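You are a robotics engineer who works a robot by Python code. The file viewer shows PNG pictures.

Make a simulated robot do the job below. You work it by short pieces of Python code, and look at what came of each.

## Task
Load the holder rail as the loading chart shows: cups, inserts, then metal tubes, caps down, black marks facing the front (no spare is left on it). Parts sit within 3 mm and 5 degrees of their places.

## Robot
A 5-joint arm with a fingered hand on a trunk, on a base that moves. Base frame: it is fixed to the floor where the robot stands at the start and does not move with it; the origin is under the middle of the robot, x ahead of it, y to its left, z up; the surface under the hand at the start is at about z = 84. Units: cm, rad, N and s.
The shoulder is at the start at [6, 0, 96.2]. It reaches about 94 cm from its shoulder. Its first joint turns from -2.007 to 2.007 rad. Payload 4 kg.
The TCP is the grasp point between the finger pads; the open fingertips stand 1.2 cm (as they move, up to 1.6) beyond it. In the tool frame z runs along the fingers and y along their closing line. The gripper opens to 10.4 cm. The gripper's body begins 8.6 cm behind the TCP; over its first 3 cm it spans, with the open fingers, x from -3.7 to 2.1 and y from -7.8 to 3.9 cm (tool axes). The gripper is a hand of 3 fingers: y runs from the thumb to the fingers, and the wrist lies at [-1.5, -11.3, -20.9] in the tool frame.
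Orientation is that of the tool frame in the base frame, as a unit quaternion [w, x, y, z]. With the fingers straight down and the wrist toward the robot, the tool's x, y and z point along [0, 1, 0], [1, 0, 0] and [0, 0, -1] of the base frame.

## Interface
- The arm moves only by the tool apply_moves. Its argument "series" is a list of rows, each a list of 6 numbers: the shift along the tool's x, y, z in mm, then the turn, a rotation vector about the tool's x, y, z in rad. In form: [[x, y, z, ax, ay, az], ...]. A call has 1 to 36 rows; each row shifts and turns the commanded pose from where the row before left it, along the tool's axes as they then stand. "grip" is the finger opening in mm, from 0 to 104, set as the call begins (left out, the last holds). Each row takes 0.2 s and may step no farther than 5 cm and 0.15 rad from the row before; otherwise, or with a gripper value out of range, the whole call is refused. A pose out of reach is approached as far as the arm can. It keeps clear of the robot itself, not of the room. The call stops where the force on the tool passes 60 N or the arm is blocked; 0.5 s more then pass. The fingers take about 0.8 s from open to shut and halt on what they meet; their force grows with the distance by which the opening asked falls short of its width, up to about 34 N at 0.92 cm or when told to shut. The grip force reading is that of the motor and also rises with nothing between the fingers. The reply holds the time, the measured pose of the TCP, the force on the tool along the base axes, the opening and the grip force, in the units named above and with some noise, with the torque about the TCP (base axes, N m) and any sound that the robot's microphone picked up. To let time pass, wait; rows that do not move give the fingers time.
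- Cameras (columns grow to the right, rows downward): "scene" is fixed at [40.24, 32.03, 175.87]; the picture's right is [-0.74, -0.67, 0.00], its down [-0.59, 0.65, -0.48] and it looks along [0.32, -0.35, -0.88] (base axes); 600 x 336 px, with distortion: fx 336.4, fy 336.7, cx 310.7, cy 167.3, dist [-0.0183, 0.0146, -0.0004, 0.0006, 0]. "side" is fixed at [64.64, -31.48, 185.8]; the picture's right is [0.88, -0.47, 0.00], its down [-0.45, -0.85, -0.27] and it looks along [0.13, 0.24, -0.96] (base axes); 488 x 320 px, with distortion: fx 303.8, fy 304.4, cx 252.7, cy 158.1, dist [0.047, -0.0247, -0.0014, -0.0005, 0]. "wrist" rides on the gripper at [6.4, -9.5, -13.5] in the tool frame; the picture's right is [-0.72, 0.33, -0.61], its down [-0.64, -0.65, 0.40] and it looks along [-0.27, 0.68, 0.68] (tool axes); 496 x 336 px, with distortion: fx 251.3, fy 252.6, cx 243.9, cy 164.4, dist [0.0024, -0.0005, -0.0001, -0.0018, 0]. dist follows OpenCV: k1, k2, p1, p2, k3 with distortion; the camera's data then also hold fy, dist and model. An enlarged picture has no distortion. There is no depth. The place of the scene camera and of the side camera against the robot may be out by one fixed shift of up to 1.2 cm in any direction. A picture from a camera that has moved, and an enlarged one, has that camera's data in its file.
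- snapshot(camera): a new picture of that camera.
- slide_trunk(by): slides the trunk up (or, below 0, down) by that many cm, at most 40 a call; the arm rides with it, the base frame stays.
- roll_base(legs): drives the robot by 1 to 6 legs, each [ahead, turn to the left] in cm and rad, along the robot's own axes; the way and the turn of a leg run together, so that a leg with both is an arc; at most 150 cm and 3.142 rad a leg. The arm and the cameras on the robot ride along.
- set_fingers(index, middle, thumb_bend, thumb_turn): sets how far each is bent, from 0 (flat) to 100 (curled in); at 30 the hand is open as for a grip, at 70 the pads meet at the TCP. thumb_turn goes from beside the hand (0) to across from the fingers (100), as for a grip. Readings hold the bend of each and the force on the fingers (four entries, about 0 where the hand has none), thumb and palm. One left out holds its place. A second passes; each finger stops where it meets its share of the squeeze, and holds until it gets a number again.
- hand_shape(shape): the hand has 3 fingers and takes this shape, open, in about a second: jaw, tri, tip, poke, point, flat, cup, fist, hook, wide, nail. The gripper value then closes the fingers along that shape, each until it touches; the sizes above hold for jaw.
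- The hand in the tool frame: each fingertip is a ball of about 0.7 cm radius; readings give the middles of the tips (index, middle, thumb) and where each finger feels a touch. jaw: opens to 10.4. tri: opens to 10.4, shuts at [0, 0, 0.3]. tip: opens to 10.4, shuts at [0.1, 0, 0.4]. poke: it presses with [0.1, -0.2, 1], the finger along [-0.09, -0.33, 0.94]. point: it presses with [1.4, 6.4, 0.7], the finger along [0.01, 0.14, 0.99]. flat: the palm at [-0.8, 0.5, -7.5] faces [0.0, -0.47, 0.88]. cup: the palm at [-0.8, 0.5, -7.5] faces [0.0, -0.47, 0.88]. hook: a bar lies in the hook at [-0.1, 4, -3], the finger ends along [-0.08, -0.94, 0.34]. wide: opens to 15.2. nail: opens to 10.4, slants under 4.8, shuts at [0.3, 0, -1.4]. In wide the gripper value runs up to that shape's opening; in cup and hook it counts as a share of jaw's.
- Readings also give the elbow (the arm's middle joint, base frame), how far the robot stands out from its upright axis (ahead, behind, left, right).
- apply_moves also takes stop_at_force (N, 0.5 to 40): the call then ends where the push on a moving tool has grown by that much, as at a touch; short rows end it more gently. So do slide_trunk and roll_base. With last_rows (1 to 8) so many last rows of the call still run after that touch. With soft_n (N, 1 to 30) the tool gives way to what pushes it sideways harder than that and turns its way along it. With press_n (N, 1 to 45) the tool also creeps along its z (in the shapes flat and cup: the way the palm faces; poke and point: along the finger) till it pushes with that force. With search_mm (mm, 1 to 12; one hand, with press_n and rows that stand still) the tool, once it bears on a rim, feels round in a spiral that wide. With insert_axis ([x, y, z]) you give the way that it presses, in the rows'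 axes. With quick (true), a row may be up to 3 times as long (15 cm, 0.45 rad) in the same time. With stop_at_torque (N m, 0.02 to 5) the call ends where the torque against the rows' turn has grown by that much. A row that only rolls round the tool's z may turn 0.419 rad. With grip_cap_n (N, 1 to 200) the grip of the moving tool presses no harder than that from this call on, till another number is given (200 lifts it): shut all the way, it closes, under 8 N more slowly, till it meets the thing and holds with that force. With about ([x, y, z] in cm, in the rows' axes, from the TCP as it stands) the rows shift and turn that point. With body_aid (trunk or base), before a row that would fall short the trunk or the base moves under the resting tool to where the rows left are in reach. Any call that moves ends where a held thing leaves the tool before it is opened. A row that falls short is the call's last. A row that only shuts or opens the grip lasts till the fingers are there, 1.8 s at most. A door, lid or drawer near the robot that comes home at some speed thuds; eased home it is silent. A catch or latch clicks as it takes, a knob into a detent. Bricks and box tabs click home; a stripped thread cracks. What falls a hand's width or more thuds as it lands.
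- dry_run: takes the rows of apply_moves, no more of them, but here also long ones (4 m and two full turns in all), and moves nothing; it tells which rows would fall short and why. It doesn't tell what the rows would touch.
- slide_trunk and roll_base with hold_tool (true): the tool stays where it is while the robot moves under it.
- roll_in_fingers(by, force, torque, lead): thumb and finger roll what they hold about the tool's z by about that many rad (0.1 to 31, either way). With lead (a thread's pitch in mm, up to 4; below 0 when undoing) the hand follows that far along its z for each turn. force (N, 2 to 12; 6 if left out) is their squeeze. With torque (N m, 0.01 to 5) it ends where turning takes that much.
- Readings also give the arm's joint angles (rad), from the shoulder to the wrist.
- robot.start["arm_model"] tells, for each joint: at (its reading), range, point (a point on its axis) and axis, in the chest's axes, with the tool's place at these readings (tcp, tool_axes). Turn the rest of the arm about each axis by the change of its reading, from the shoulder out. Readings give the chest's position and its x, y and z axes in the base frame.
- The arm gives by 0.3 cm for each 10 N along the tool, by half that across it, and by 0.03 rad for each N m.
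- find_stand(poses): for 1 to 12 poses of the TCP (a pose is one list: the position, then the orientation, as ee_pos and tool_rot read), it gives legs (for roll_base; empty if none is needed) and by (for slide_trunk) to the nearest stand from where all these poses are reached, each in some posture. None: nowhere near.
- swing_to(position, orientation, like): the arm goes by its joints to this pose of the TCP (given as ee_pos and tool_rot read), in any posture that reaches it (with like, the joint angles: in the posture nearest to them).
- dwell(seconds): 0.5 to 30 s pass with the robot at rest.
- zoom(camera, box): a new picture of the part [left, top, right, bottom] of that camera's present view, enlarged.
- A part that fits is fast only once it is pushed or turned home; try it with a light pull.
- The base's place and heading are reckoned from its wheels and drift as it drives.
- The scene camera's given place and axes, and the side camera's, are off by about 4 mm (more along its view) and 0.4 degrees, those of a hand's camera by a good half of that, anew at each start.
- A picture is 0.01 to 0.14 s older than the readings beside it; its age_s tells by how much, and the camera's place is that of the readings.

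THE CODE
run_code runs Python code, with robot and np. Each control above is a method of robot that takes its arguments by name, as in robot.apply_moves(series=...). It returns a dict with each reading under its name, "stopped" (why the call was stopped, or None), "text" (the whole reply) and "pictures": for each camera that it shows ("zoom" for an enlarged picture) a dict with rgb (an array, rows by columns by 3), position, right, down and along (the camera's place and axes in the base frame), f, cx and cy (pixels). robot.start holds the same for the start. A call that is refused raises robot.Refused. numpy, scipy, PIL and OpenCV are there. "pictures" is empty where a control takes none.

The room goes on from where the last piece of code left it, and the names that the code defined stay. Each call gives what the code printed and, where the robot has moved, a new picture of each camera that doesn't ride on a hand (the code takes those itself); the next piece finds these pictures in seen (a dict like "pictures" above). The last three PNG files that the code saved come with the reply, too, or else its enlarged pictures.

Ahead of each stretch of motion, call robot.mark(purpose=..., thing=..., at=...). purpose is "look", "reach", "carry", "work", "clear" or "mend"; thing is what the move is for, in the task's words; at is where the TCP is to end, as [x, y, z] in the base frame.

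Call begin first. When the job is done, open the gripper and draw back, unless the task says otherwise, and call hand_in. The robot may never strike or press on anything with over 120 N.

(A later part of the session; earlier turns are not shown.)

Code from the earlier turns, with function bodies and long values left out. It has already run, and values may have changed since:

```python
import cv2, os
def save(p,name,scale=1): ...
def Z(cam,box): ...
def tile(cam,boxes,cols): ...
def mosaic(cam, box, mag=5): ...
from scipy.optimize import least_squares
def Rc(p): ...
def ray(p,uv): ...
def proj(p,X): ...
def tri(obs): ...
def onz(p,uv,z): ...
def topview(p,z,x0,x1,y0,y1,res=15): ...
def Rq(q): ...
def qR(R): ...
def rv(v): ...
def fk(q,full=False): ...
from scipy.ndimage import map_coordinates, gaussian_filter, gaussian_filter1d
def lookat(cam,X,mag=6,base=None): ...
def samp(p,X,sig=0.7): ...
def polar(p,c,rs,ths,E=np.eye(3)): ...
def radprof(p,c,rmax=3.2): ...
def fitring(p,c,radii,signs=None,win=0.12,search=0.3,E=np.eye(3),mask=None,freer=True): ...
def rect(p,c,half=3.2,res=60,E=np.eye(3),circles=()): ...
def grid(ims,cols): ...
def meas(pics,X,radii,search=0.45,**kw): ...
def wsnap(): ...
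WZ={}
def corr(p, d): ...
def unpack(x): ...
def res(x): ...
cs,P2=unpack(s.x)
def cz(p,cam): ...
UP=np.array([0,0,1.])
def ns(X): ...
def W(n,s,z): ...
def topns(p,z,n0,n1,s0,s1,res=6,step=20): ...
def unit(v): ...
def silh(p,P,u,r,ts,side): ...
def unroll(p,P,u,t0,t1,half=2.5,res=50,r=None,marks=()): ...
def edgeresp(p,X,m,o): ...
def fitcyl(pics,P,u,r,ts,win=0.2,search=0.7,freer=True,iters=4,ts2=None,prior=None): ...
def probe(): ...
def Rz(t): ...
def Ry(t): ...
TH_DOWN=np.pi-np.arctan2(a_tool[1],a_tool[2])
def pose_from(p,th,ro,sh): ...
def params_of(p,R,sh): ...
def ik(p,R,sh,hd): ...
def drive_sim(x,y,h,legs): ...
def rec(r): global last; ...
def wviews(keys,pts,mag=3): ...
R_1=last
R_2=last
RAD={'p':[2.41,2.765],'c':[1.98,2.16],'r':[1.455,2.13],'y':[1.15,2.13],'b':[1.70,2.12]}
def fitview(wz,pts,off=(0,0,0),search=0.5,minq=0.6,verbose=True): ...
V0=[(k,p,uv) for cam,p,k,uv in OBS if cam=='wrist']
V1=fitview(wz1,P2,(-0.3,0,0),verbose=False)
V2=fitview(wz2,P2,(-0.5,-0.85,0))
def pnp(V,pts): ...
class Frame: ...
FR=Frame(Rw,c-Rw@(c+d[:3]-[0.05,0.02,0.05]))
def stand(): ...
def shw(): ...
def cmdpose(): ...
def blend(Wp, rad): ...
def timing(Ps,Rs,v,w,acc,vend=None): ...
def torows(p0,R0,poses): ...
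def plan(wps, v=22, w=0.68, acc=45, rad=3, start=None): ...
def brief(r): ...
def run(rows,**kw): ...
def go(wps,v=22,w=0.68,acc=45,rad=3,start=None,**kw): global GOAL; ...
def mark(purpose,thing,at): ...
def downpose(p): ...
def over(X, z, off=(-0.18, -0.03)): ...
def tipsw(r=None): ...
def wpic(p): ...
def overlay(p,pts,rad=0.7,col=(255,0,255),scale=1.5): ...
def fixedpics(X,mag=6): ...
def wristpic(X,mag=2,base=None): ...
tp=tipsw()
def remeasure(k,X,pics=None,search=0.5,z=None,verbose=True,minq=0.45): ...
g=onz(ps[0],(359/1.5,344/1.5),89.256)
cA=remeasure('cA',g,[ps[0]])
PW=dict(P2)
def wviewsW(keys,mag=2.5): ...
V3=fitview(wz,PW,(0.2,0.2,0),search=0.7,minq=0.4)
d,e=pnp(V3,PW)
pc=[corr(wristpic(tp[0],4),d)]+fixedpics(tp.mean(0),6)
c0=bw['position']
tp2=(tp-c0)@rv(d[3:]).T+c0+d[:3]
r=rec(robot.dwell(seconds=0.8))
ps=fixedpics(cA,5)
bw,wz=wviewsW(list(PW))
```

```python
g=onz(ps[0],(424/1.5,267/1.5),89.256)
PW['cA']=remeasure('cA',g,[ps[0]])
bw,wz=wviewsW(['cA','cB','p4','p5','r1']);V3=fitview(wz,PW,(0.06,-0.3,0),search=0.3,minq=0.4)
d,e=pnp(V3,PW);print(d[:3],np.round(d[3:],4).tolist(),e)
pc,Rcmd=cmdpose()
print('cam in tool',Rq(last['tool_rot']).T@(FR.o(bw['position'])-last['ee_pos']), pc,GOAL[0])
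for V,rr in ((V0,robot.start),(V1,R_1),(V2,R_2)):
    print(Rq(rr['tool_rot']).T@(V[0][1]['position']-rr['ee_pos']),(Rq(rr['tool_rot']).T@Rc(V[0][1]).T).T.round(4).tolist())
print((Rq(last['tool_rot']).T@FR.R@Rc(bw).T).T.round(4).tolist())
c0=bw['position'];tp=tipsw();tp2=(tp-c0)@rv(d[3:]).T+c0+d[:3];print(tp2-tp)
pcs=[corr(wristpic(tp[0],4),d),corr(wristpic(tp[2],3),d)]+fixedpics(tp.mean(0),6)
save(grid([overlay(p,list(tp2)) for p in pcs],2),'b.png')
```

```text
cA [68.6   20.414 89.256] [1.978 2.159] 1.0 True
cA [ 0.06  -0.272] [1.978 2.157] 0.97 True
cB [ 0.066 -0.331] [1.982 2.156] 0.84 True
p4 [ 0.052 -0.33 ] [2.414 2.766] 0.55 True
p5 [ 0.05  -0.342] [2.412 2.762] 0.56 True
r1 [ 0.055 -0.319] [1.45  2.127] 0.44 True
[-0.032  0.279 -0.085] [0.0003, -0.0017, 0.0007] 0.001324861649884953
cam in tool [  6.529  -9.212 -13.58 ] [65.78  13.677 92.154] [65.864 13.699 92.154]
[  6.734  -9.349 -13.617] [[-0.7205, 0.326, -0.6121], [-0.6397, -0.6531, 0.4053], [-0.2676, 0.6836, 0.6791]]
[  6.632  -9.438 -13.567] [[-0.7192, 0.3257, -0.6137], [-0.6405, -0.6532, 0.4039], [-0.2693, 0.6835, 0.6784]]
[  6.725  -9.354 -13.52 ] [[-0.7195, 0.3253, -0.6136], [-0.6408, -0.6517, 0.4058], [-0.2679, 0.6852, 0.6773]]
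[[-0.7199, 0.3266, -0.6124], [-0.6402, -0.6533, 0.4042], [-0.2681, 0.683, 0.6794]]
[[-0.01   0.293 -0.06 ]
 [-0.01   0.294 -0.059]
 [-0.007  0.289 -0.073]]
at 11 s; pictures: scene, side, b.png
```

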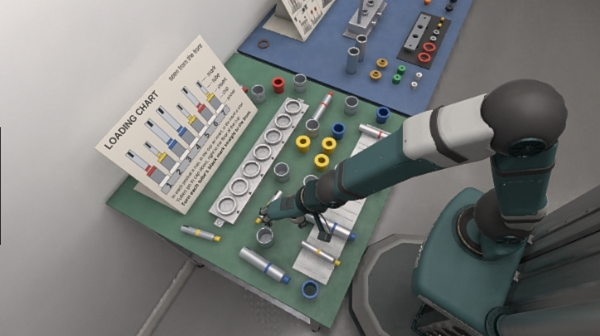

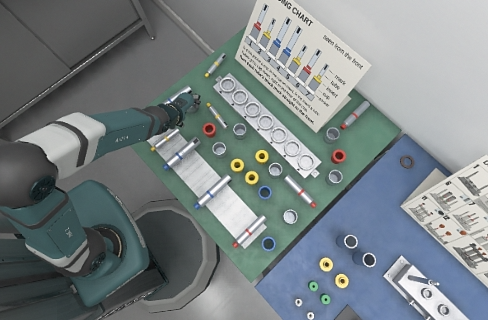

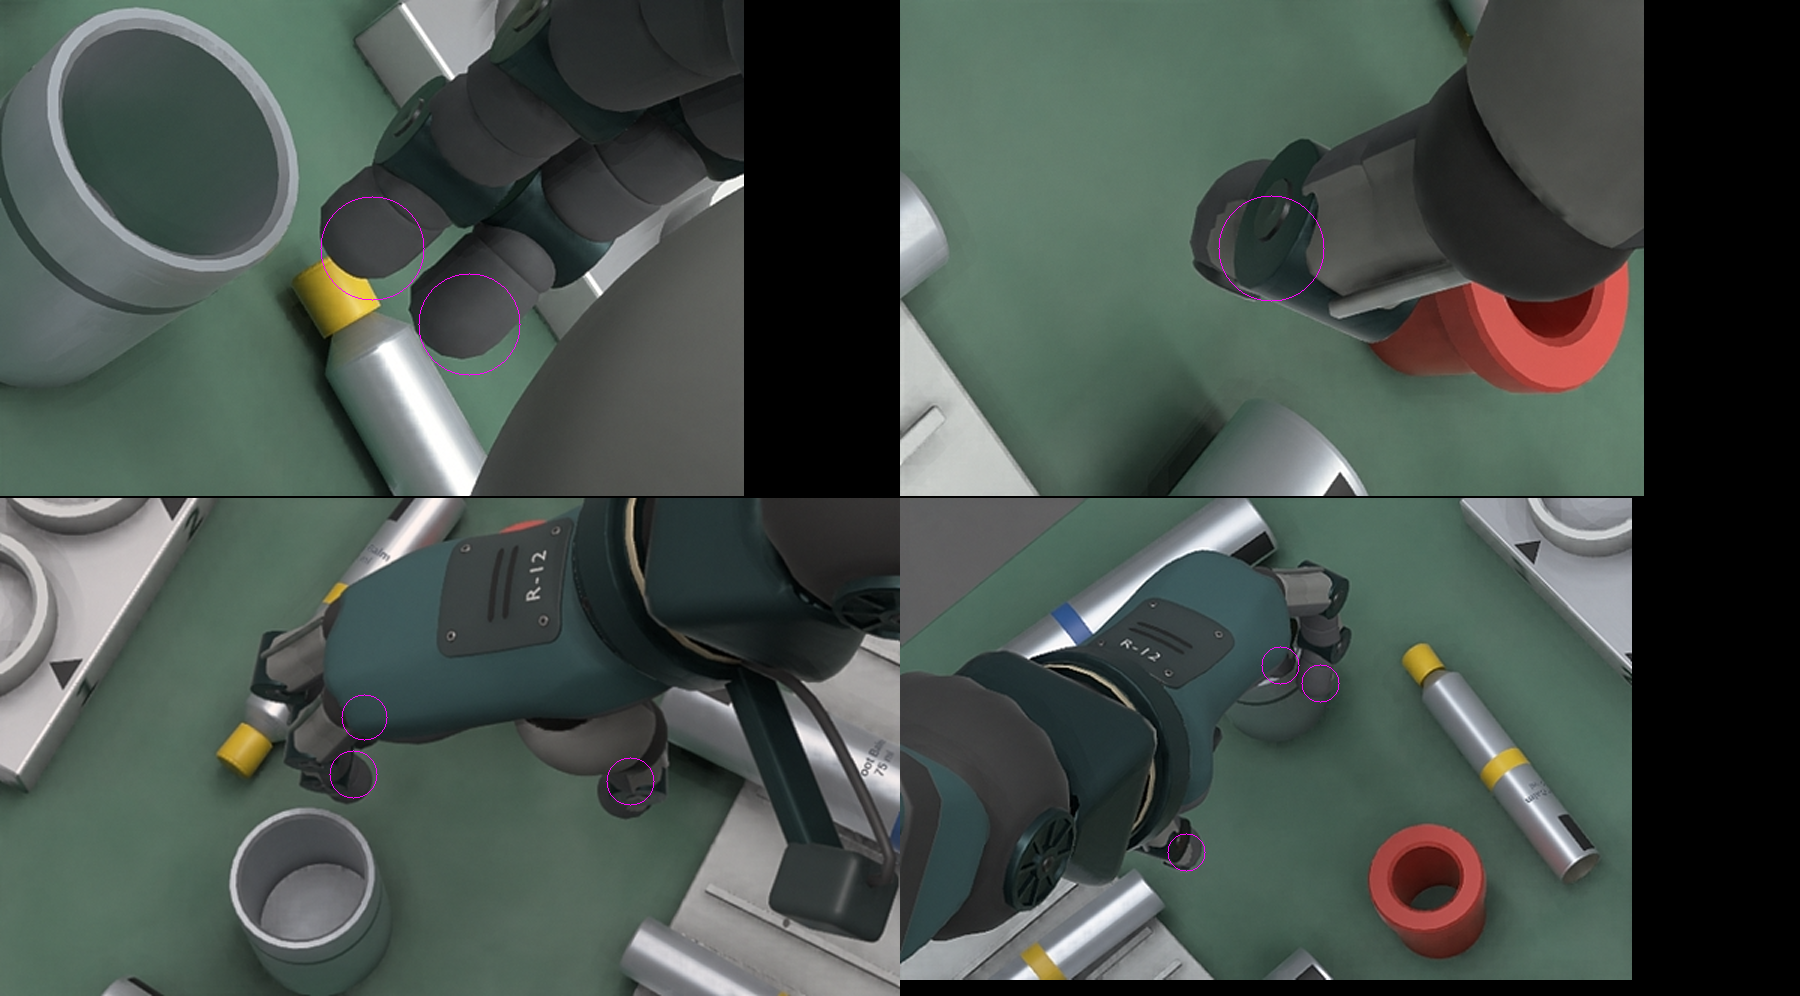

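```python
def setFR(po,pw,yaw):
    global FR
    R=Rz(-yaw); FR=Frame(R,np.asarray(po)-R@np.asarray(pw))
Rcam_true=(rv(d[3:])@Rc(bw).T)
setFR(pc,[65.94,14.867,92.07],0.0048)
HE_p=np.array([6.32,-9.31,-13.61]); HE_R=(FR.R.T@Rcmd).T@Rcam_true; print(HE_R.T.round(4).tolist())
CMD=(pc,Rcmd)
def campose(p,hand):
    o=dict(p);P,R=hand;o['position']=P+R@HE_p;M=R@HE_R
    o['right'],o['down'],o['along']=M[:,0],M[:,1],M[:,2];return o
def handw(): return FR.w(CMD[0]),FR.R.T@CMD[1]
def go(wps,v=22,w=0.68,acc=45,rad=3,tail=0,**kw):
    global CMD
    rows,poses=plan(wps,v,w,acc,rad,CMD); rows+=[[0]*6]*tail
    r=run(rows,**kw)
    CMD=poses[-1] if not r['stopped'] and not any(k in kw for k in('press_n','soft_n')) else cmdpose()
    return r
def grip(mm,rows=1,**kw):
    return run([[0]*6]*rows,grip=mm,**kw)
D0=(TH_DOWN,0)
tgt=over(PW['cA'],PW['cA'][2]-0.85)
mark('mend','cup',tgt)
go([(tgt+[0,0,3.6],*D0),(tgt,*D0)],rad=1.5,v=15)
x=remeasure('cA',PW['cA'],[fixedpics(PW['cA'])[0]]);print(x-PW['cA'])
b=wsnap();save(b,'a.png',2)
```

```text
[[-0.7194, 0.3261, -0.6133], [-0.6409, -0.652, 0.4051], [-0.2678, 0.6845, 0.6781]]
t 12.8 world [68.662 20.723 88.296] F [1.1, -0.4, 0.3] T [0.01, 0.02, 0.0] w 6.77 gf 0.1 ff [0.0, 0.0, 0.0, 0.1, 0.0, 0.0] stop None chestz 109.26
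   > joints allow a turn about the tool's z of: [0.0, 0.0]
   cA [68.601 20.407 89.256] [1.979 2.153] 0.49 True
[ 0.    -0.008  0.   ]
at 13 s; pictures: scene, side, a.png
```

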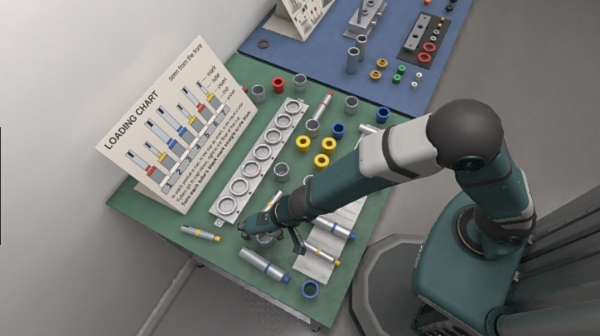

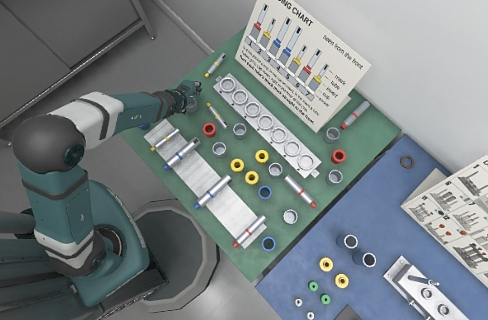

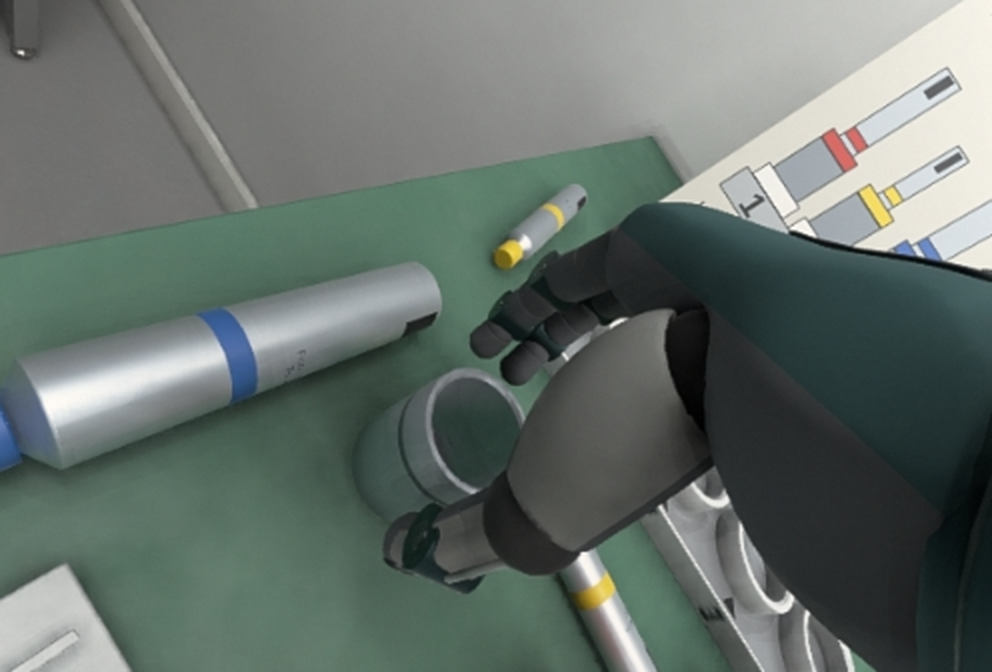

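```python
def wz_at(X,mag=2,base=None,hand=None):
    hand=hand or handw(); base=campose(base or robot.start['pictures']['wrist'],hand)
    return campose(lookat('wrist',X,mag,base),hand)
def intool(X,hand=None):
    P,R=hand or handw(); return R.T@(np.asarray(X)-P)
p=wz_at(PW['cA'],2.5);c,rr,q=fitring(p,PW['cA'],RAD['c'],signs=[1,-1],search=0.4);print(c-PW['cA'],rr,q,intool(c))
mark('reach','cup',tgt)
r=grip(0,grip_cap_n=10);print(r['text'])
p=wz_at(PW['cA'],2.5);c,rr,q=fitring(p,PW['cA'],RAD['c'],signs=[1,-1],search=0.4);print(c-PW['cA'],rr,q,intool(c))
ps=fixedpics(PW['cA'])
x=remeasure('cA',PW['cA'],ps,minq=0.2)
save(grid([overlay(q_,tipsw()) for q_ in [p]+ps],2),'a.png')
```

```text
[-0.138 -0.     0.   ] [1.965 2.156] 0.5486111111111112 [-0.094 -0.139 -0.85 ]
t 14.5 world [68.642 20.713 88.336] F [-0.1, 0.0, 0.6] T [0.0, 0.03, 0.02] w 3.66 gf 5.3 ff [2.3, 1.3, 0.0, 0.0, 3.9, 0.0] stop None chestz 109.26
   > mean force: [0.0, -0.09, 0.02]
   > touch: [[0.46, 1.79, 0.39], [-0.88, 1.73, 0.38], [0.01, -2.35, 0.34]]
   > joints allow a turn about the tool's z of: [0.0, 0.0]
clock: 14.5
ee_pos: [68.51, 19.51, 88.42]
tool_rot: [0.001, 0.436, 0.9, 0.001]
contact_force: [-0.1, 0.0, 0.6]
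mean force: [0.0, -0.09, 0.02]
ft_torque: [0.0, 0.03, 0.02]
grip_width: 3.66
grip_force: 5.3
shape: jaw
bend: [57.0, 58.0, 53.0, 100.0]
finger forces: [2.3, 1.3, 0.0, 0.0, 3.9, 0.0]
fingertips: [[0.57, 2.3, 0.4], [-1.11, 2.37, 0.4], [-0.04, -2.98, 0.31]]
touch: [[0.46, 1.79, 0.39], [-0.88, 1.73, 0.38], [0.01, -2.35, 0.34]]
joint angles: [-0.532, 0.494, 0.0, 2.082, 0.0, -0.084, -0.002]
elbow: [42.92, -2.56, 137.33]
joints allow a turn about the tool's z of: [0.0, 0.0]
trunk travel left (down, up): [-60.5, 38.5]
robot x, y, heading: [21.94, -15.54, 0.132]
stands out: [57.0, 28.6, 32.6, 32.6]
chest position: [21.99, -15.3, 109.26]
chest axes: [[0.991, 0.1338, 0.0], [-0.1338, 0.991, -0.0002], [0.0, 0.0002, 1.0]]
[-0.181 -0.014  0.   ] [1.957 2.141] 0.5208333333333334 [-0.078 -0.181 -0.85 ]
   cA [68.549 20.343 89.256] [1.98  2.154] 0.5 True
   cA [68.567 20.354 89.256] [1.976 2.157] 0.49 True
at 14 s; pictures: scene, side, a.png
```

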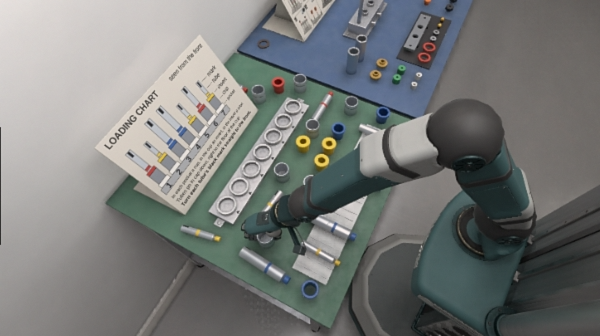

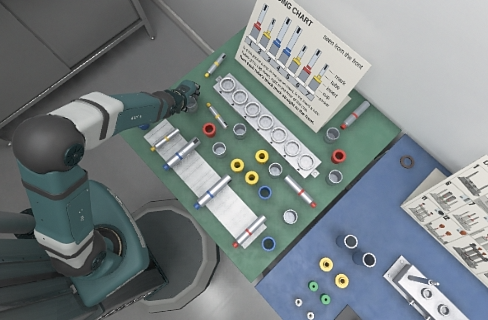

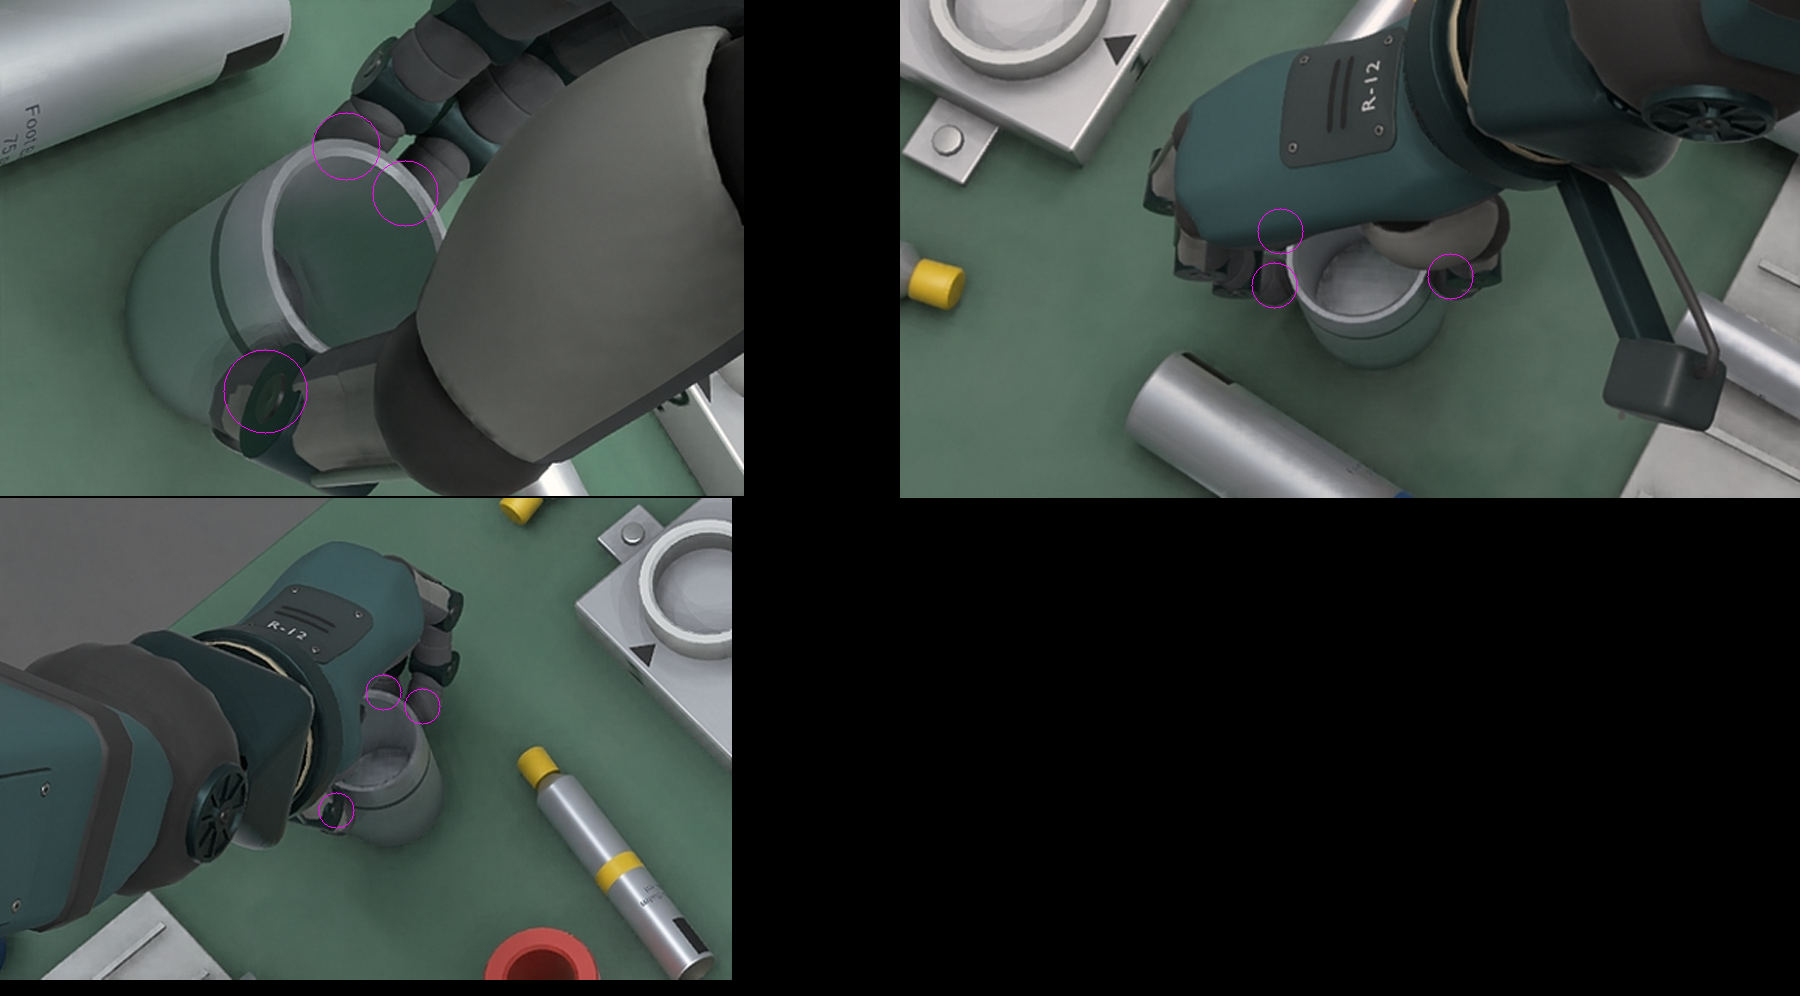

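```python
held=intool(x);print(held)
def carry_to(k,dz,held,lift,hover_extra=1.5,**kw):
    P,R=handw(); T=PW[k]; tgt=over(T,T[2]+dz,held[:2])
    zt=max(P[2]+lift,tgt[2]+hover_extra)
    go([(np.r_[P[:2],zt],*D0),(np.r_[tgt[:2],zt],*D0),(tgt,*D0)],rad=[min(3,(zt-P[2])*0.45),max(1.5,(zt-tgt[2])*0.6)],**kw)
    return tgt
mark('carry','cup',over(PW['p1'],90.3))
carry_to('p1',0.8+4.41,held,5.5)
def heldrim(k,held,show=True,search=0.35):
    P,R=handw(); X=P+R@held; ps=fixedpics(X); pw=wz_at(X,2.5); obs=[]
    for p in ps+[pw]:
        try: c,rr,q=fitring(p,X,RAD[k[0]],signs=[1,-1],search=search)
        except Exception: print('  none');continue
        print('  ',c,rr,round(q,2),intool(c)); obs.append((p,proj(p,c),q,c))
    if len(obs)>=2 and min(obs[0][2],obs[1][2])>0.25:
        Xt,e=tri([o[:2] for o in obs[:2]]);print('  tri',Xt,round(e,3),intool(Xt))
    else: Xt=None
    return Xt,ps,pw,obs
Xt,ps,pw,obs=heldrim('c',held)
pk=wz_at(PW['p1'],2.5);print(fitring(pk,PW['p1'],RAD['p'],signs=[1,-1],search=0.3),PW['p1'])
save(grid([q_['rgb'] for q_ in ps+[pw,pk]],2),'a.png',1.4)
```

```text
[-0.204 -0.105 -0.85 ]
t 16.5 world [83.738 21.586 92.366] F [0.1, 0.1, -0.7] T [-0.02, -0.02, 0.02] w 3.5 gf 9.7 ff [6.3, 3.9, 0.1, 0.0, 10.1, 0.0] stop None chestz 109.26
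   > touch: [[0.5, 1.86, 0.39], [-0.97, 1.81, 0.35], [-0.06, -2.31, 0.29]]
   > joints allow a turn about the tool's z of: [0.0, 0.0]
   [83.782 21.466 93.295] [1.962 2.142] 0.64 [-0.105  0.023 -0.85 ]
   [83.788 21.403 93.295] [1.937 2.132] 0.44 [-0.162 -0.005 -0.85 ]
   [83.734 21.428 93.295] [1.957 2.138] 0.43 [-0.113 -0.038 -0.85 ]
  tri [83.812 21.453 93.216] 0.01 [-0.132  0.042 -0.771]
(array([83.721, 21.292, 87.235]), array([2.425, 2.78 ]), 0.5069444444444444) [83.722 21.315 87.235]
at 17 s; pictures: scene, side, a.png
```

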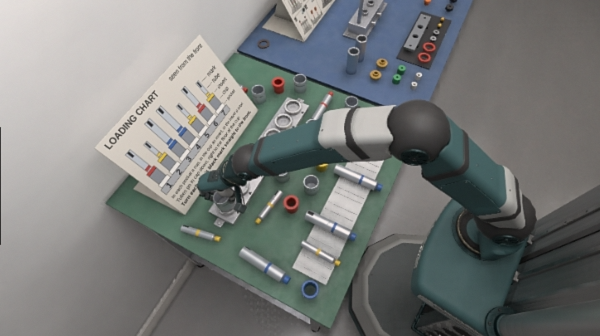

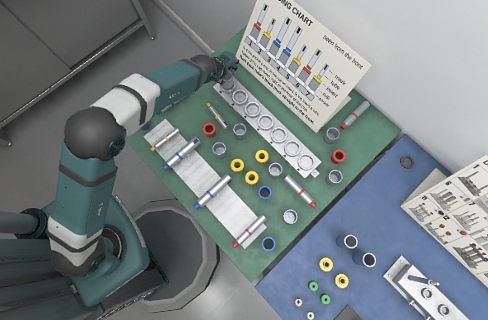

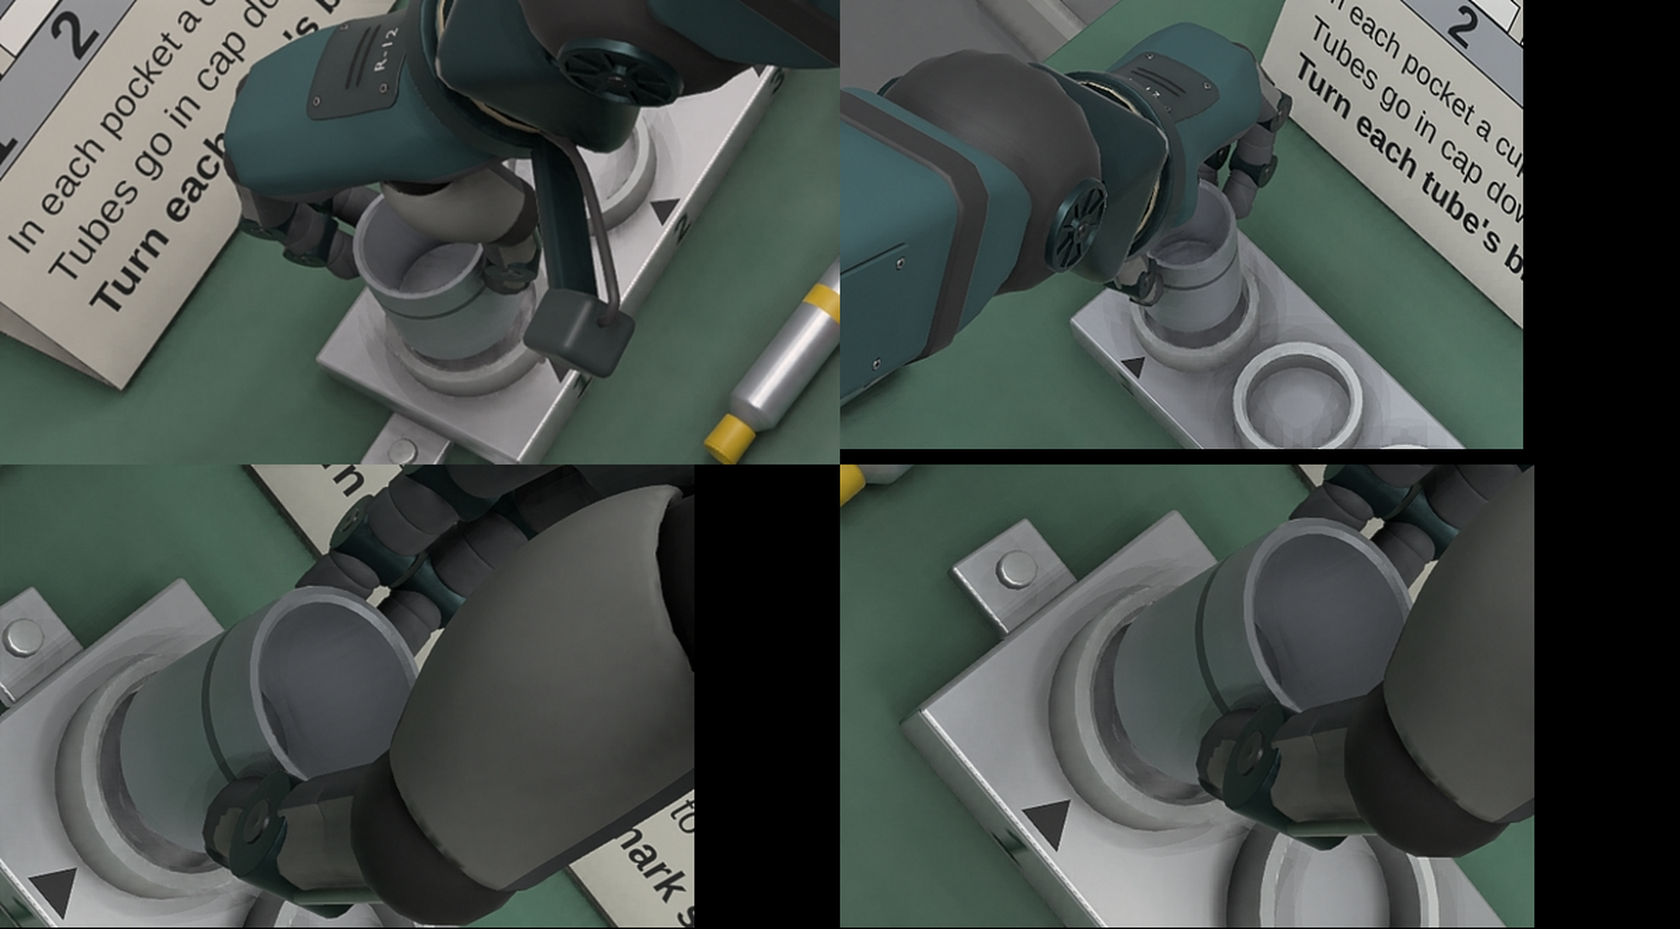

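```python
def frame_of(u):
    e1=unit(np.cross([0,1,0.01],u)) if abs(u[1])<0.9 else unit(np.cross([1,0,0],u)); return e1,np.cross(u,e1)
def modelpts(p,T,u,model):
    # T: top centre, u: axis (up).  model: list of ('ring',depth,r,sign,part) or ('sil',d0,d1,r)
    e1,e2=frame_of(u); Xs=[];sg=[];Ts=[]
    d=p['position']-T; eh=unit(d-(d@u)*u); fh=np.cross(u,eh)
    for m in model:
        if m[0]=='ring':
            th=np.linspace(-np.pi,np.pi,90,endpoint=False) if m[4]=='all' else np.linspace(-1.25,1.25,40)+(np.pi if m[4]=='far' else 0)
            rad=np.cos(th)[:,None]*eh+np.sin(th)[:,None]*fh
            Xs.append(T-m[1]*u+m[2]*rad); Ts.append(np.cross(u,rad)); sg+=[m[3]]*len(th)
        else:
            for sd in(1,-1):
                X,mm=silh(p,T,u,m[3],-np.arange(m[1],m[2],0.12),sd); Xs.append(X);Ts.append(np.tile(u*sd*-1,(len(X),1)));sg+=[0]*len(X)
    X=np.vstack(Xs);Tn=np.vstack(Ts); uv=proj(p,X); t2=proj(p,X+0.01*Tn)-uv; t2/=np.linalg.norm(t2,axis=1)[:,None]
    return X,uv,np.stack([t2[:,1],-t2[:,0]],1),np.array(sg)
def sampuv(p,uv,sig=0.7):
    key='_g%.1f'%sig
    if key not in p: p[key]=np.stack([gaussian_filter(p['rgb'][...,c].astype(float),sig) for c in range(3)],-1)
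    return np.stack([map_coordinates(p[key][...,c],[uv[...,1],uv[...,0]],order=1,mode='nearest') for c in range(3)],-1)
def fitpart(pics,T,u,model,wins=(0.2,0.12,0.08,0.06),sT=0.3,su=0.05,show=None):
    T=np.array(T,float);u=unit(u);T0_,u0=T.copy(),u.copy()
    for win in wins:
        data=[]
        for p in pics:
            X,uv,nn,sg=modelpts(p,T,u,model); sc=p['f']/((T-p['position'])@p['along'])
            o=np.linspace(-win,win,41)*sc; Q=uv[:,None,:]+o[None,:,None]*nn[:,None,:]
            I1=sampuv(p,Q+0.5*nn[:,None,:]);I0=sampuv(p,Q-0.5*nn[:,None,:]);d=I1-I0
            ch=I1/(I1.sum(-1,keepdims=True)+30)-I0/(I0.sum(-1,keepdims=True)+30)
            g=np.where(sg[:,None]==0,np.linalg.norm(d,axis=-1)+400*np.linalg.norm(ch,axis=-1),np.maximum(sg[:,None]*d.sum(-1)/1.73,0))
            g=g*np.exp(-0.5*(o/sc/(1.2*win))**2)
            j=g.argmax(1);H,Wd=p['rgb'].shape[:2]
            ok=(j>0)&(j<40)&(g.max(1)>2.5)&(uv[:,0]>3)&(uv[:,0]<Wd-4)&(uv[:,1]>3)&(uv[:,1]<H-4)
            data.append((p,X[ok],Q[np.arange(len(j)),j][ok],nn[ok],sc))
        e1,e2=frame_of(u)
        def mv(x): return T+x[:3],rv(x[3]*e1+x[4]*e2)
        def er(x):
            TT,RR=mv(x); return [((proj(p,(X-T)@RR.T+TT)-q)*nn).sum(1)/sc for p,X,q,nn,sc in data]
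        def ff(x,c):
            e=np.concatenate(er(x)); TT,RR=mv(x)
            return np.r_[np.sign(e)*c*np.sqrt(np.log1p((e/c)**2)),(TT-T0_)/sT*0.03,(RR@u-u0)/su*0.03]
        x=least_squares(ff,np.zeros(5),args=(win/4,)).x; es=er(x); T,RR=mv(x); u=RR@u
    if show is not None:
        for (p,X,q,nn,sc),e in zip(data,es):
            im=cv2.resize(p['rgb'],None,fx=1.5,fy=1.5,interpolation=cv2.INTER_CUBIC)
            for a in modelpts(p,T,u,model)[1]: cv2.circle(im,tuple(int(round(v)) for v in (a+0.5)*1.5-0.5),1,(255,0,255),-1)
            for a in q[np.abs(e)<0.025]: cv2.circle(im,tuple(int(round(v)) for v in (a+0.5)*1.5-0.5),1,(0,255,0),-1)
            show.append(im)
    return T,u,[int((np.abs(e)<0.025).sum()) for e in es]
pB=fixedpics(PW['cB']-[0,0,2])
print(fitcyl(pB,PW['cB'],-UP,2.2,np.arange(0.5,4.8,0.1),search=0,win=0.12))
pI=fixedpics(PW['y2']-[0,0,2])
print(fitcyl(pI,PW['y2'],-UP,2.2,np.arange(0.3,0.9,0.04),search=0,win=0.12),fitcyl(pI,PW['y2'],-UP,1.85,np.arange(2.5,4.0,0.05),search=0,win=0.15))
def sideprof(p,T,r,d1,res=80):
    d=p['position']-T; eh=unit(d-(d@UP)*UP); fh=np.cross(UP,eh)
    th=np.linspace(-1,1,160);dd=np.arange(-0.3,d1,1/res)
    X=T+r*(np.cos(th)[None,:,None]*eh+np.sin(th)[None,:,None]*fh)-dd[:,None,None]*UP
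    uv=proj(p,X).astype(np.float32); im=cv2.remap(p['rgb'],uv[...,0],uv[...,1],cv2.INTER_CUBIC).copy()
    for t in np.arange(0,d1,0.5): cv2.line(im,(0,int((t+0.3)*res)),(20 if t%1 else 40,int((t+0.3)*res)),(255,0,255),1)
    return im
dd=pnp(V0,P2)[0]
pw0={k:corr(WZ[k],dd) for k in ['cC','r1','y2','p2']}
save(grid([sideprof(pw0['cC'],P2['cC'],2.2,6),sideprof(pB[0],PW['cB'],2.2,6),sideprof(pw0['r1'],P2['r1'],2.2,6),sideprof(pw0['r1'],P2['r1'],1.85,6),sideprof(pI[0],PW['y2'],2.2,6),sideprof(pI[0],PW['y2'],1.85,6),sideprof(pw0['p2'],P2['p2'],2.8,4),sideprof(pw0['p2'],P2['p2'],-2.28,4)],8),'a.png')
```

```text
(array([79.451,  3.268, 89.255]), array([-0.023, -0.018, -1.   ]), np.float64(2.2051339004017905), 0.82, 131)
(array([72.919, -7.312, 88.468]), array([-0.089, -0.207, -0.974]), np.float64(2.2080636991571083), 0.94, 51) (array([72.617, -7.222, 88.464]), array([ 0.049, -0.011, -0.999]), np.float64(1.819679051119082), 0.89, 80)
at 17 s; pictures: a.png
```

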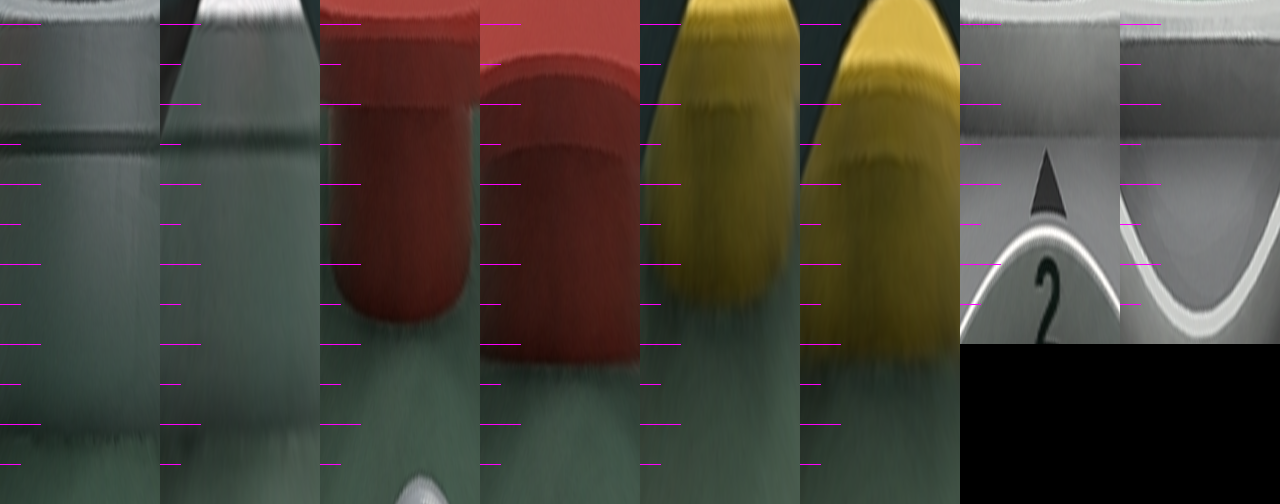

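```python
MOD={'c':[('ring',0,1.98,0,'all'),('ring',0,2.16,0,'all'),('ring',1.35,2.2,0,'near'),('ring',1.6,2.2,0,'near'),('sil',0.3,5.0,2.2),('ring',5.13,2.2,0,'near')]}
for c_ in 'ryb': MOD[c_]=[('ring',0,RAD[c_][0],0,'all'),('ring',0,2.13,0,'all'),('sil',0.25,0.95,2.2),('sil',2.2,4.1,1.83),('ring',4.25,1.83,0,'near')]
print('standing',fitpart(pB,PW['cB'],UP,MOD['c']),PW['cB'])
print('standing',fitpart(pI,PW['y2'],UP,MOD['y']),PW['y2'])
sh_=[];T,u,n_=fitpart(ps,Xt,UP,MOD['c'],show=sh_);print(T,u,n_,T-5.2*u-PW['p1'])
T2,u2,n_=fitpart([pk],Xt,UP,MOD['c'],show=sh_);print(T2,u2,n_,T2-5.2*u2-PW['p1'])
T3,u3,n_=fitpart(ps+[pk],Xt,UP,MOD['c']);print(T3,u3,n_,T3-5.2*u3-PW['p1'])
save(grid(sh_,2),'a.png')
```

```text
standing (array([79.373,  3.19 , 89.256]), array([0.003, 0.002, 1.   ]), [171, 330]) [79.369  3.197 89.256]
standing (array([72.877, -7.382, 88.507]), array([-0.001,  0.   ,  1.   ]), [78, 214]) [72.889 -7.371 88.475]
[83.785 21.45  93.279] [ 0.017 -0.001  1.   ] [266, 235] [-0.024  0.138  0.845]
[83.744 21.427 93.293] [0.014 0.001 1.   ] [252] [-0.054  0.108  0.859]
[83.784 21.446 93.261] [0.017 0.001 1.   ] [264, 246, 234] [-0.026  0.127  0.827]
at 17 s; pictures: a.png
```

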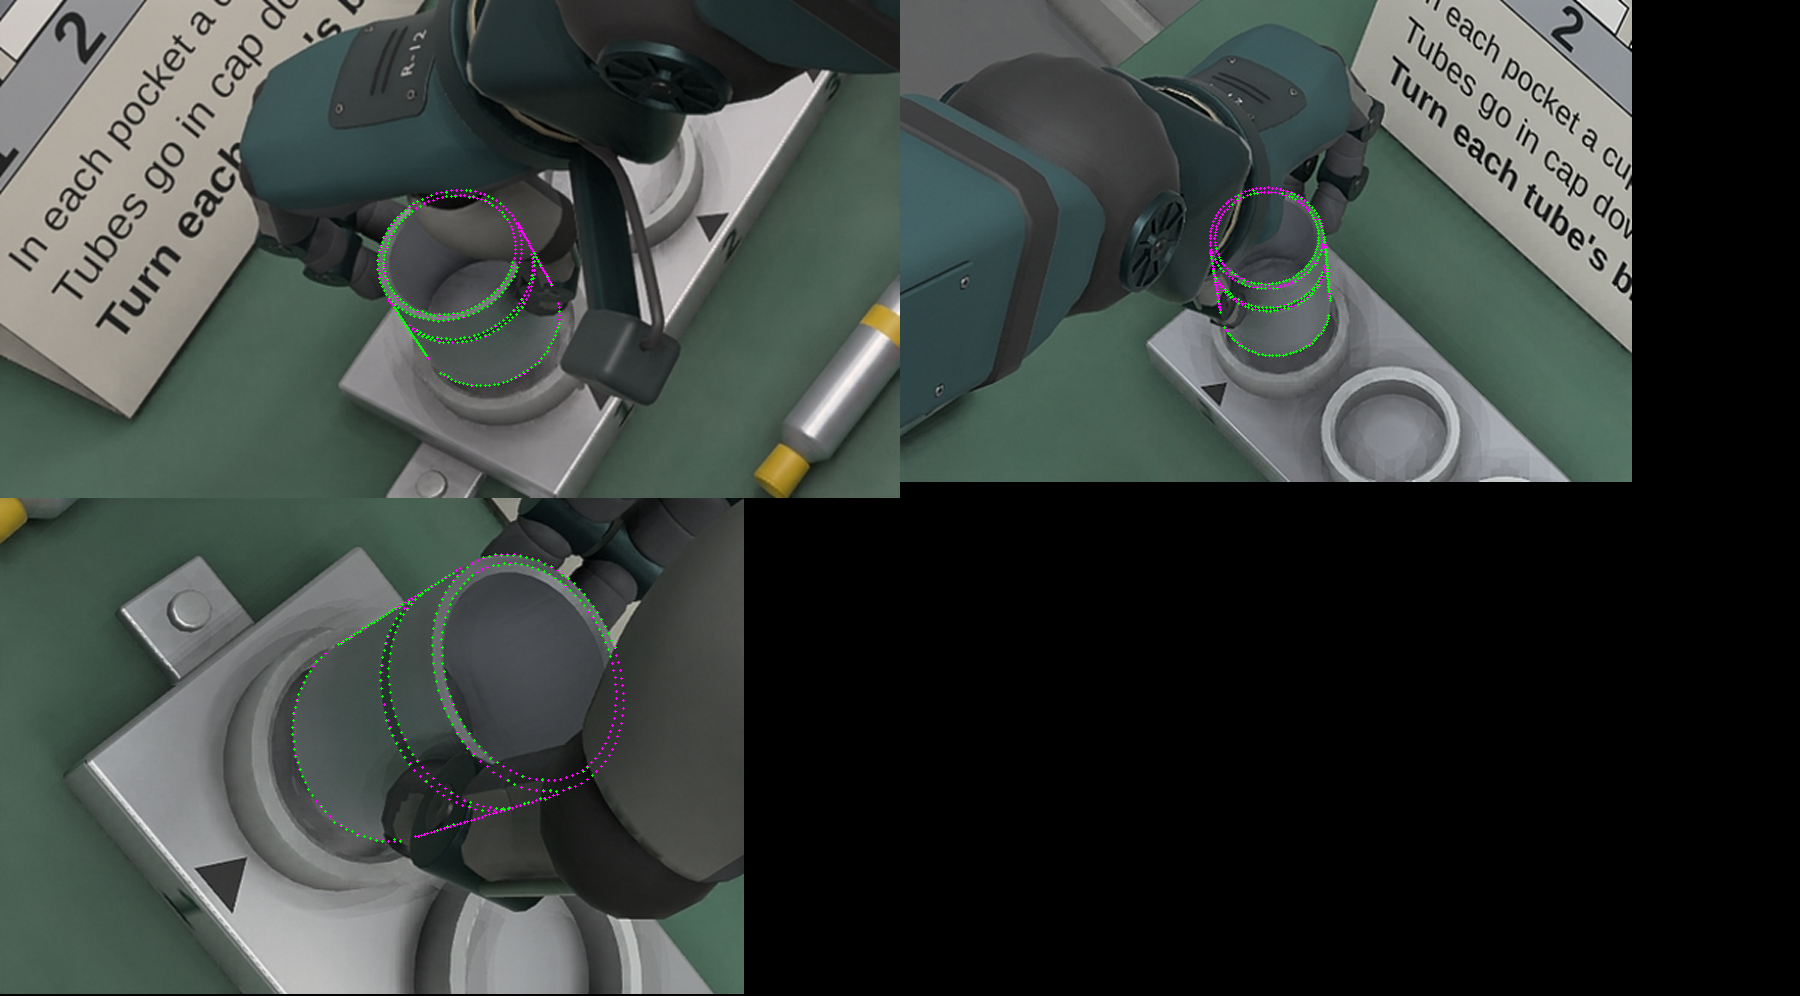

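```python
def moveabs(pts,**kw):
    # straight rows through world TCP points, orientation params kept
    global CMD
    sh,hd=stand(); th,ro,_=params_of(*CMD,sh)
    poses=[(FR.o(p),pose_from(FR.o(p),th,ro,sh)) for p in pts]
    r=run(torows(*CMD,poses),**kw)
    CMD=poses[-1] if not r['stopped'] and not any(k in kw for k in('press_n','soft_n')) else cmdpose()
    return r
def lower(dxy,dz,first=0.45,step=0.5,force=5,last_step=None):
    P,_=handw(); a=P+np.r_[dxy,-first]; b=P+np.r_[dxy,-dz]; n=int(np.ceil((dz-first)/step))
    return moveabs(list(np.linspace(a,b,n+1)),stop_at_force=force)
off=T3-5.0*u3-PW['p1']
mark('carry','cup',handw()[0]-[0,0,2.2])
r=lower(-off[:2],T3[2]-91.08+0.05)
print(handw()[0])
X=np.r_[PW['p1'][:2],91.08];ps=fixedpics(X-[0,0,2]);print(fitpart(ps,X,UP,MOD['c']))
```

```text
t 18.0 world [83.869 21.406 90.256] F [0.2, 0.1, 0.6] T [-0.03, -0.02, -0.04] w 3.53 gf 10.2 ff [6.4, 3.9, 0.0, 0.0, 10.2, 0.0] stop None chestz 109.27
   > touch: [[0.51, 1.81, 0.31], [-0.98, 1.72, 0.36], [0.01, -2.33, 0.33]]
   > joints allow a turn about the tool's z of: [0.0, 0.0]
[83.73  21.417 90.214]
(array([83.812, 21.247, 91.002]), array([ 0.007, -0.024,  1.   ]), [224, 179])
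at 18 s; pictures: scene, side, 389_zoom.png, 390_zoom.png
```

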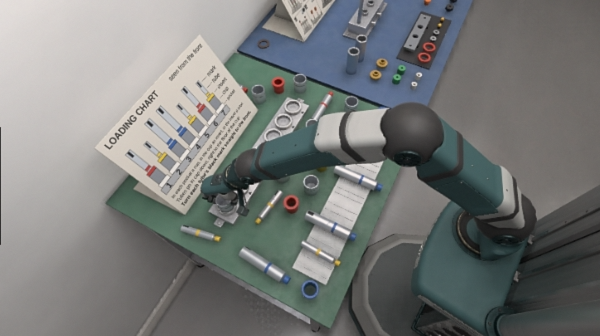

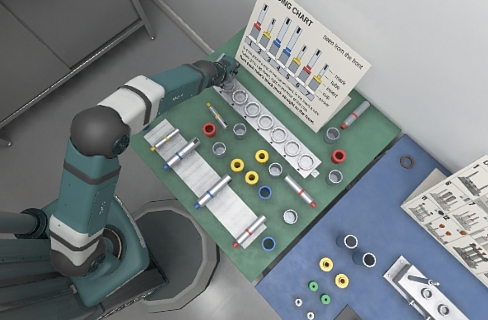

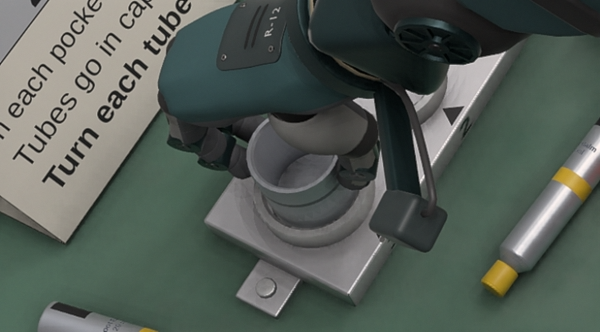

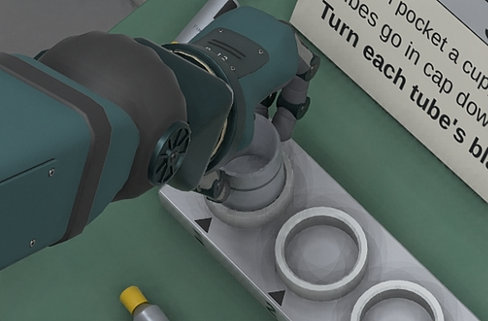

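```python
NAME={'c':'cup','r':'red insert','y':'yellow insert','b':'blue insert'}
GOFF=(-0.16,-0.12)
def release(thing,mm=56):
    mark('clear',thing,handw()[0]); return grip(mm)
def reach_part(k,depth,zt=94.0,off=GOFF,**kw):
    P,_=handw(); g=over(PW[k],PW[k][2]-depth,off); h=g+[0,0,depth+1.9]
    mark('reach',NAME[k[0]],g); zt=max(zt,h[2]+1.2,P[2])
    go([(np.r_[P[:2],zt+0.8],*D0),(np.r_[h[:2],zt+0.8],*D0),(h,*D0)],rad=[max(1.0,min(2.2,(zt+0.8-P[2])*0.5)),2.2],**kw)
    x=remeasure(k,PW[k],search=0.3,verbose=False,minq=0.25)
    p=wz_at(PW[k],2.5);c,rr,q=fitring(p,PW[k],RAD[k[0]],signs=[1,-1],search=0.35)
    print(k,'fixed',None if x is None else (x-PW[k]),'wrist',c-PW[k],rr,round(q,2))
    wok=q>0.3 and np.abs(rr-RAD[k[0]]).max()<0.06
    if (x is None and not wok) or (x is not None and np.linalg.norm(x-PW[k])>0.1) or (x is None and np.linalg.norm(c-PW[k])>0.3):
        save(grid([q_['rgb'] for q_ in fixedpics(PW[k],4)+[p]],2),'a.png'); raise RuntimeError('part not where expected')
    return g+((c-PW[k])*0.7 if wok else 0)
def take(k,g,cap=10):
    go([(g,*D0)],v=12)
    r=grip(0,grip_cap_n=cap)
    if r['grip_width']<3.0 or r['grip_force']<2: raise RuntimeError('no grip')
    return np.array([GOFF[0],GOFF[1],handw()[0][2]-PW[k][2]])
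def heldfit(kind,held,show=None):
    P,R=handw(); X=P+R@held; ps=fixedpics(X-[0,0,2]); pw=wz_at(X-[0,0,2.5],2.3)
    T,u,nw=fitpart([pw],X,UP,MOD[kind],wins=(0.3,0.2,0.12,0.08,0.06),sT=0.15,show=show)
    T2,u2,n2=fitpart(ps,T,u,MOD[kind],show=show)
    T3,u3,n3=fitpart(ps+[pw],T2,u2,MOD[kind])
    print('  wrist',T,u,nw,' fixed',T2,u2,n2,' all',T3,u3,n3,'in tool',intool(T3))
    return (T,u,nw),(T2,u2,n2),(T3,u3,n3)
ZC=91.03
def put_cup(pk,held,lift=5.8):
    mark('carry','cup',over(PW[pk],90.2))
    carry_to(pk,0.8+5.25+held[2],held,lift)
    sh_=[];fw,ff,fa=heldfit('c',held,sh_);save(grid(sh_,2),'a.png')
    T,u,n_=fa; off=T-5.0*u-PW[pk]; print('  off',off)
    if np.linalg.norm(off[:2])>0.45 or u[2]<0.997 or np.linalg.norm((ff[0]-5*ff[1]-fw[0]+5*fw[1])[:2])>0.22: raise RuntimeError('check')
    r=lower(-off[:2],T[2]-ZC+0.03)
    X=np.r_[PW[pk][:2],ZC];T,u,n_=fitpart(fixedpics(X-[0,0,2])+[wz_at(X-[0,0,2.5],2.3)],X,UP,MOD['c']);print('  seated',T-X,u,n_)
    if abs(T[2]-ZC)>0.15 or r['stopped']: raise RuntimeError('not seated')
release('cup')
g=reach_part('cB',0.85,zt=93.0)
X=np.r_[PW['p1'][:2],ZC];print(fitpart(fixedpics(X-[0,0,2]),X,UP,MOD['c']))
held=take('cB',g)
put_cup('p2',held,lift=5.0)
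```

```text
t 19.2 world [83.859 21.416 90.236] F [0.2, -0.2, -0.4] T [-0.02, 0.0, 0.0] w 5.68 gf 0.1 ff [0.0, 0.0, 0.0, 0.0, 0.0, 0.0] stop None chestz 109.26
   > mean force: [0.14, -0.1, 0.17]
   > joints allow a turn about the tool's z of: [0.0, 0.0]
t 21.4 world [79.565  3.346 91.086] F [-0.7, 0.1, 0.3] T [-0.03, 0.01, 0.02] w 5.68 gf 0.0 ff [0.1, 0.0, 0.0, 0.0, 0.0, 0.0] stop None chestz 109.27
   > joints allow a turn about the tool's z of: [0.0, 0.0]
cB fixed [ 0.008 -0.001  0.   ] wrist [-0.12   0.026  0.   ] [1.974 2.151] 0.71
(array([83.724, 21.248, 91.06 ]), array([-0.003, -0.002,  1.   ]), [316, 285])
t 22.3 world [79.385  3.345 88.256] F [0.1, 0.8, 0.0] T [-0.03, 0.03, 0.03] w 5.68 gf 0.0 ff [0.1, 0.0, 0.0, 0.1, 0.0, 0.1] stop None chestz 109.26
   > joints allow a turn about the tool's z of: [0.0, 0.0]
t 23.6 world [79.365  3.335 88.236] F [-0.4, 0.7, 1.1] T [0.0, 0.04, 0.0] w 3.78 gf 7.8 ff [4.0, 1.4, 0.1, 0.0, 5.8, 0.1] stop None chestz 109.26
   > mean force: [0.16, -0.2, 0.25]
   > touch: [[0.51, 1.94, 0.34], [-0.79, 2.05, 0.42], [-0.03, -2.3, 0.37]]
   > joints allow a turn about the tool's z of: [0.0, 0.0]
t 25.7 world [85.639 15.115 92.516] F [-0.8, 0.5, -0.8] T [-0.02, 0.0, -0.01] w 3.56 gf 9.9 ff [6.8, 2.7, 0.0, 0.0, 9.4, 0.1] stop None chestz 109.26
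   > touch: [[0.42, 1.96, 0.36], [-0.97, 1.99, 0.35], [0.08, -2.24, 0.3]]
   > joints allow a turn about the tool's z of: [0.0, 0.0]
  wrist [85.552 14.947 93.35 ] [0.003 0.009 1.   ] [239]  fixed [85.727 14.896 93.392] [0.004 0.009 1.   ] [257, 248]  all [85.73  14.901 93.381] [0.004 0.009 1.   ] [265, 251, 97] in tool [-0.291  0.1   -0.946]
  off [ 0.236 -0.069  1.146]
t 27.1 world [85.419 15.164 90.216] F [-0.5, -0.1, 2.7] T [-0.02, 0.01, -0.02] w 3.56 gf 9.6 ff [6.4, 2.7, 0.0, 0.1, 9.4, 0.1] stop None chestz 109.27
   > touch: [[0.45, 1.9, 0.41], [-0.97, 1.94, 0.43], [-0.03, -2.29, 0.29]]
   > joints allow a turn about the tool's z of: [0.0, 0.0]
  seated [-0.018  0.005 -0.062] [-0.013  0.018  1.   ] [234, 209, 87]
at 27 s; pictures: scene, side, a.png
```

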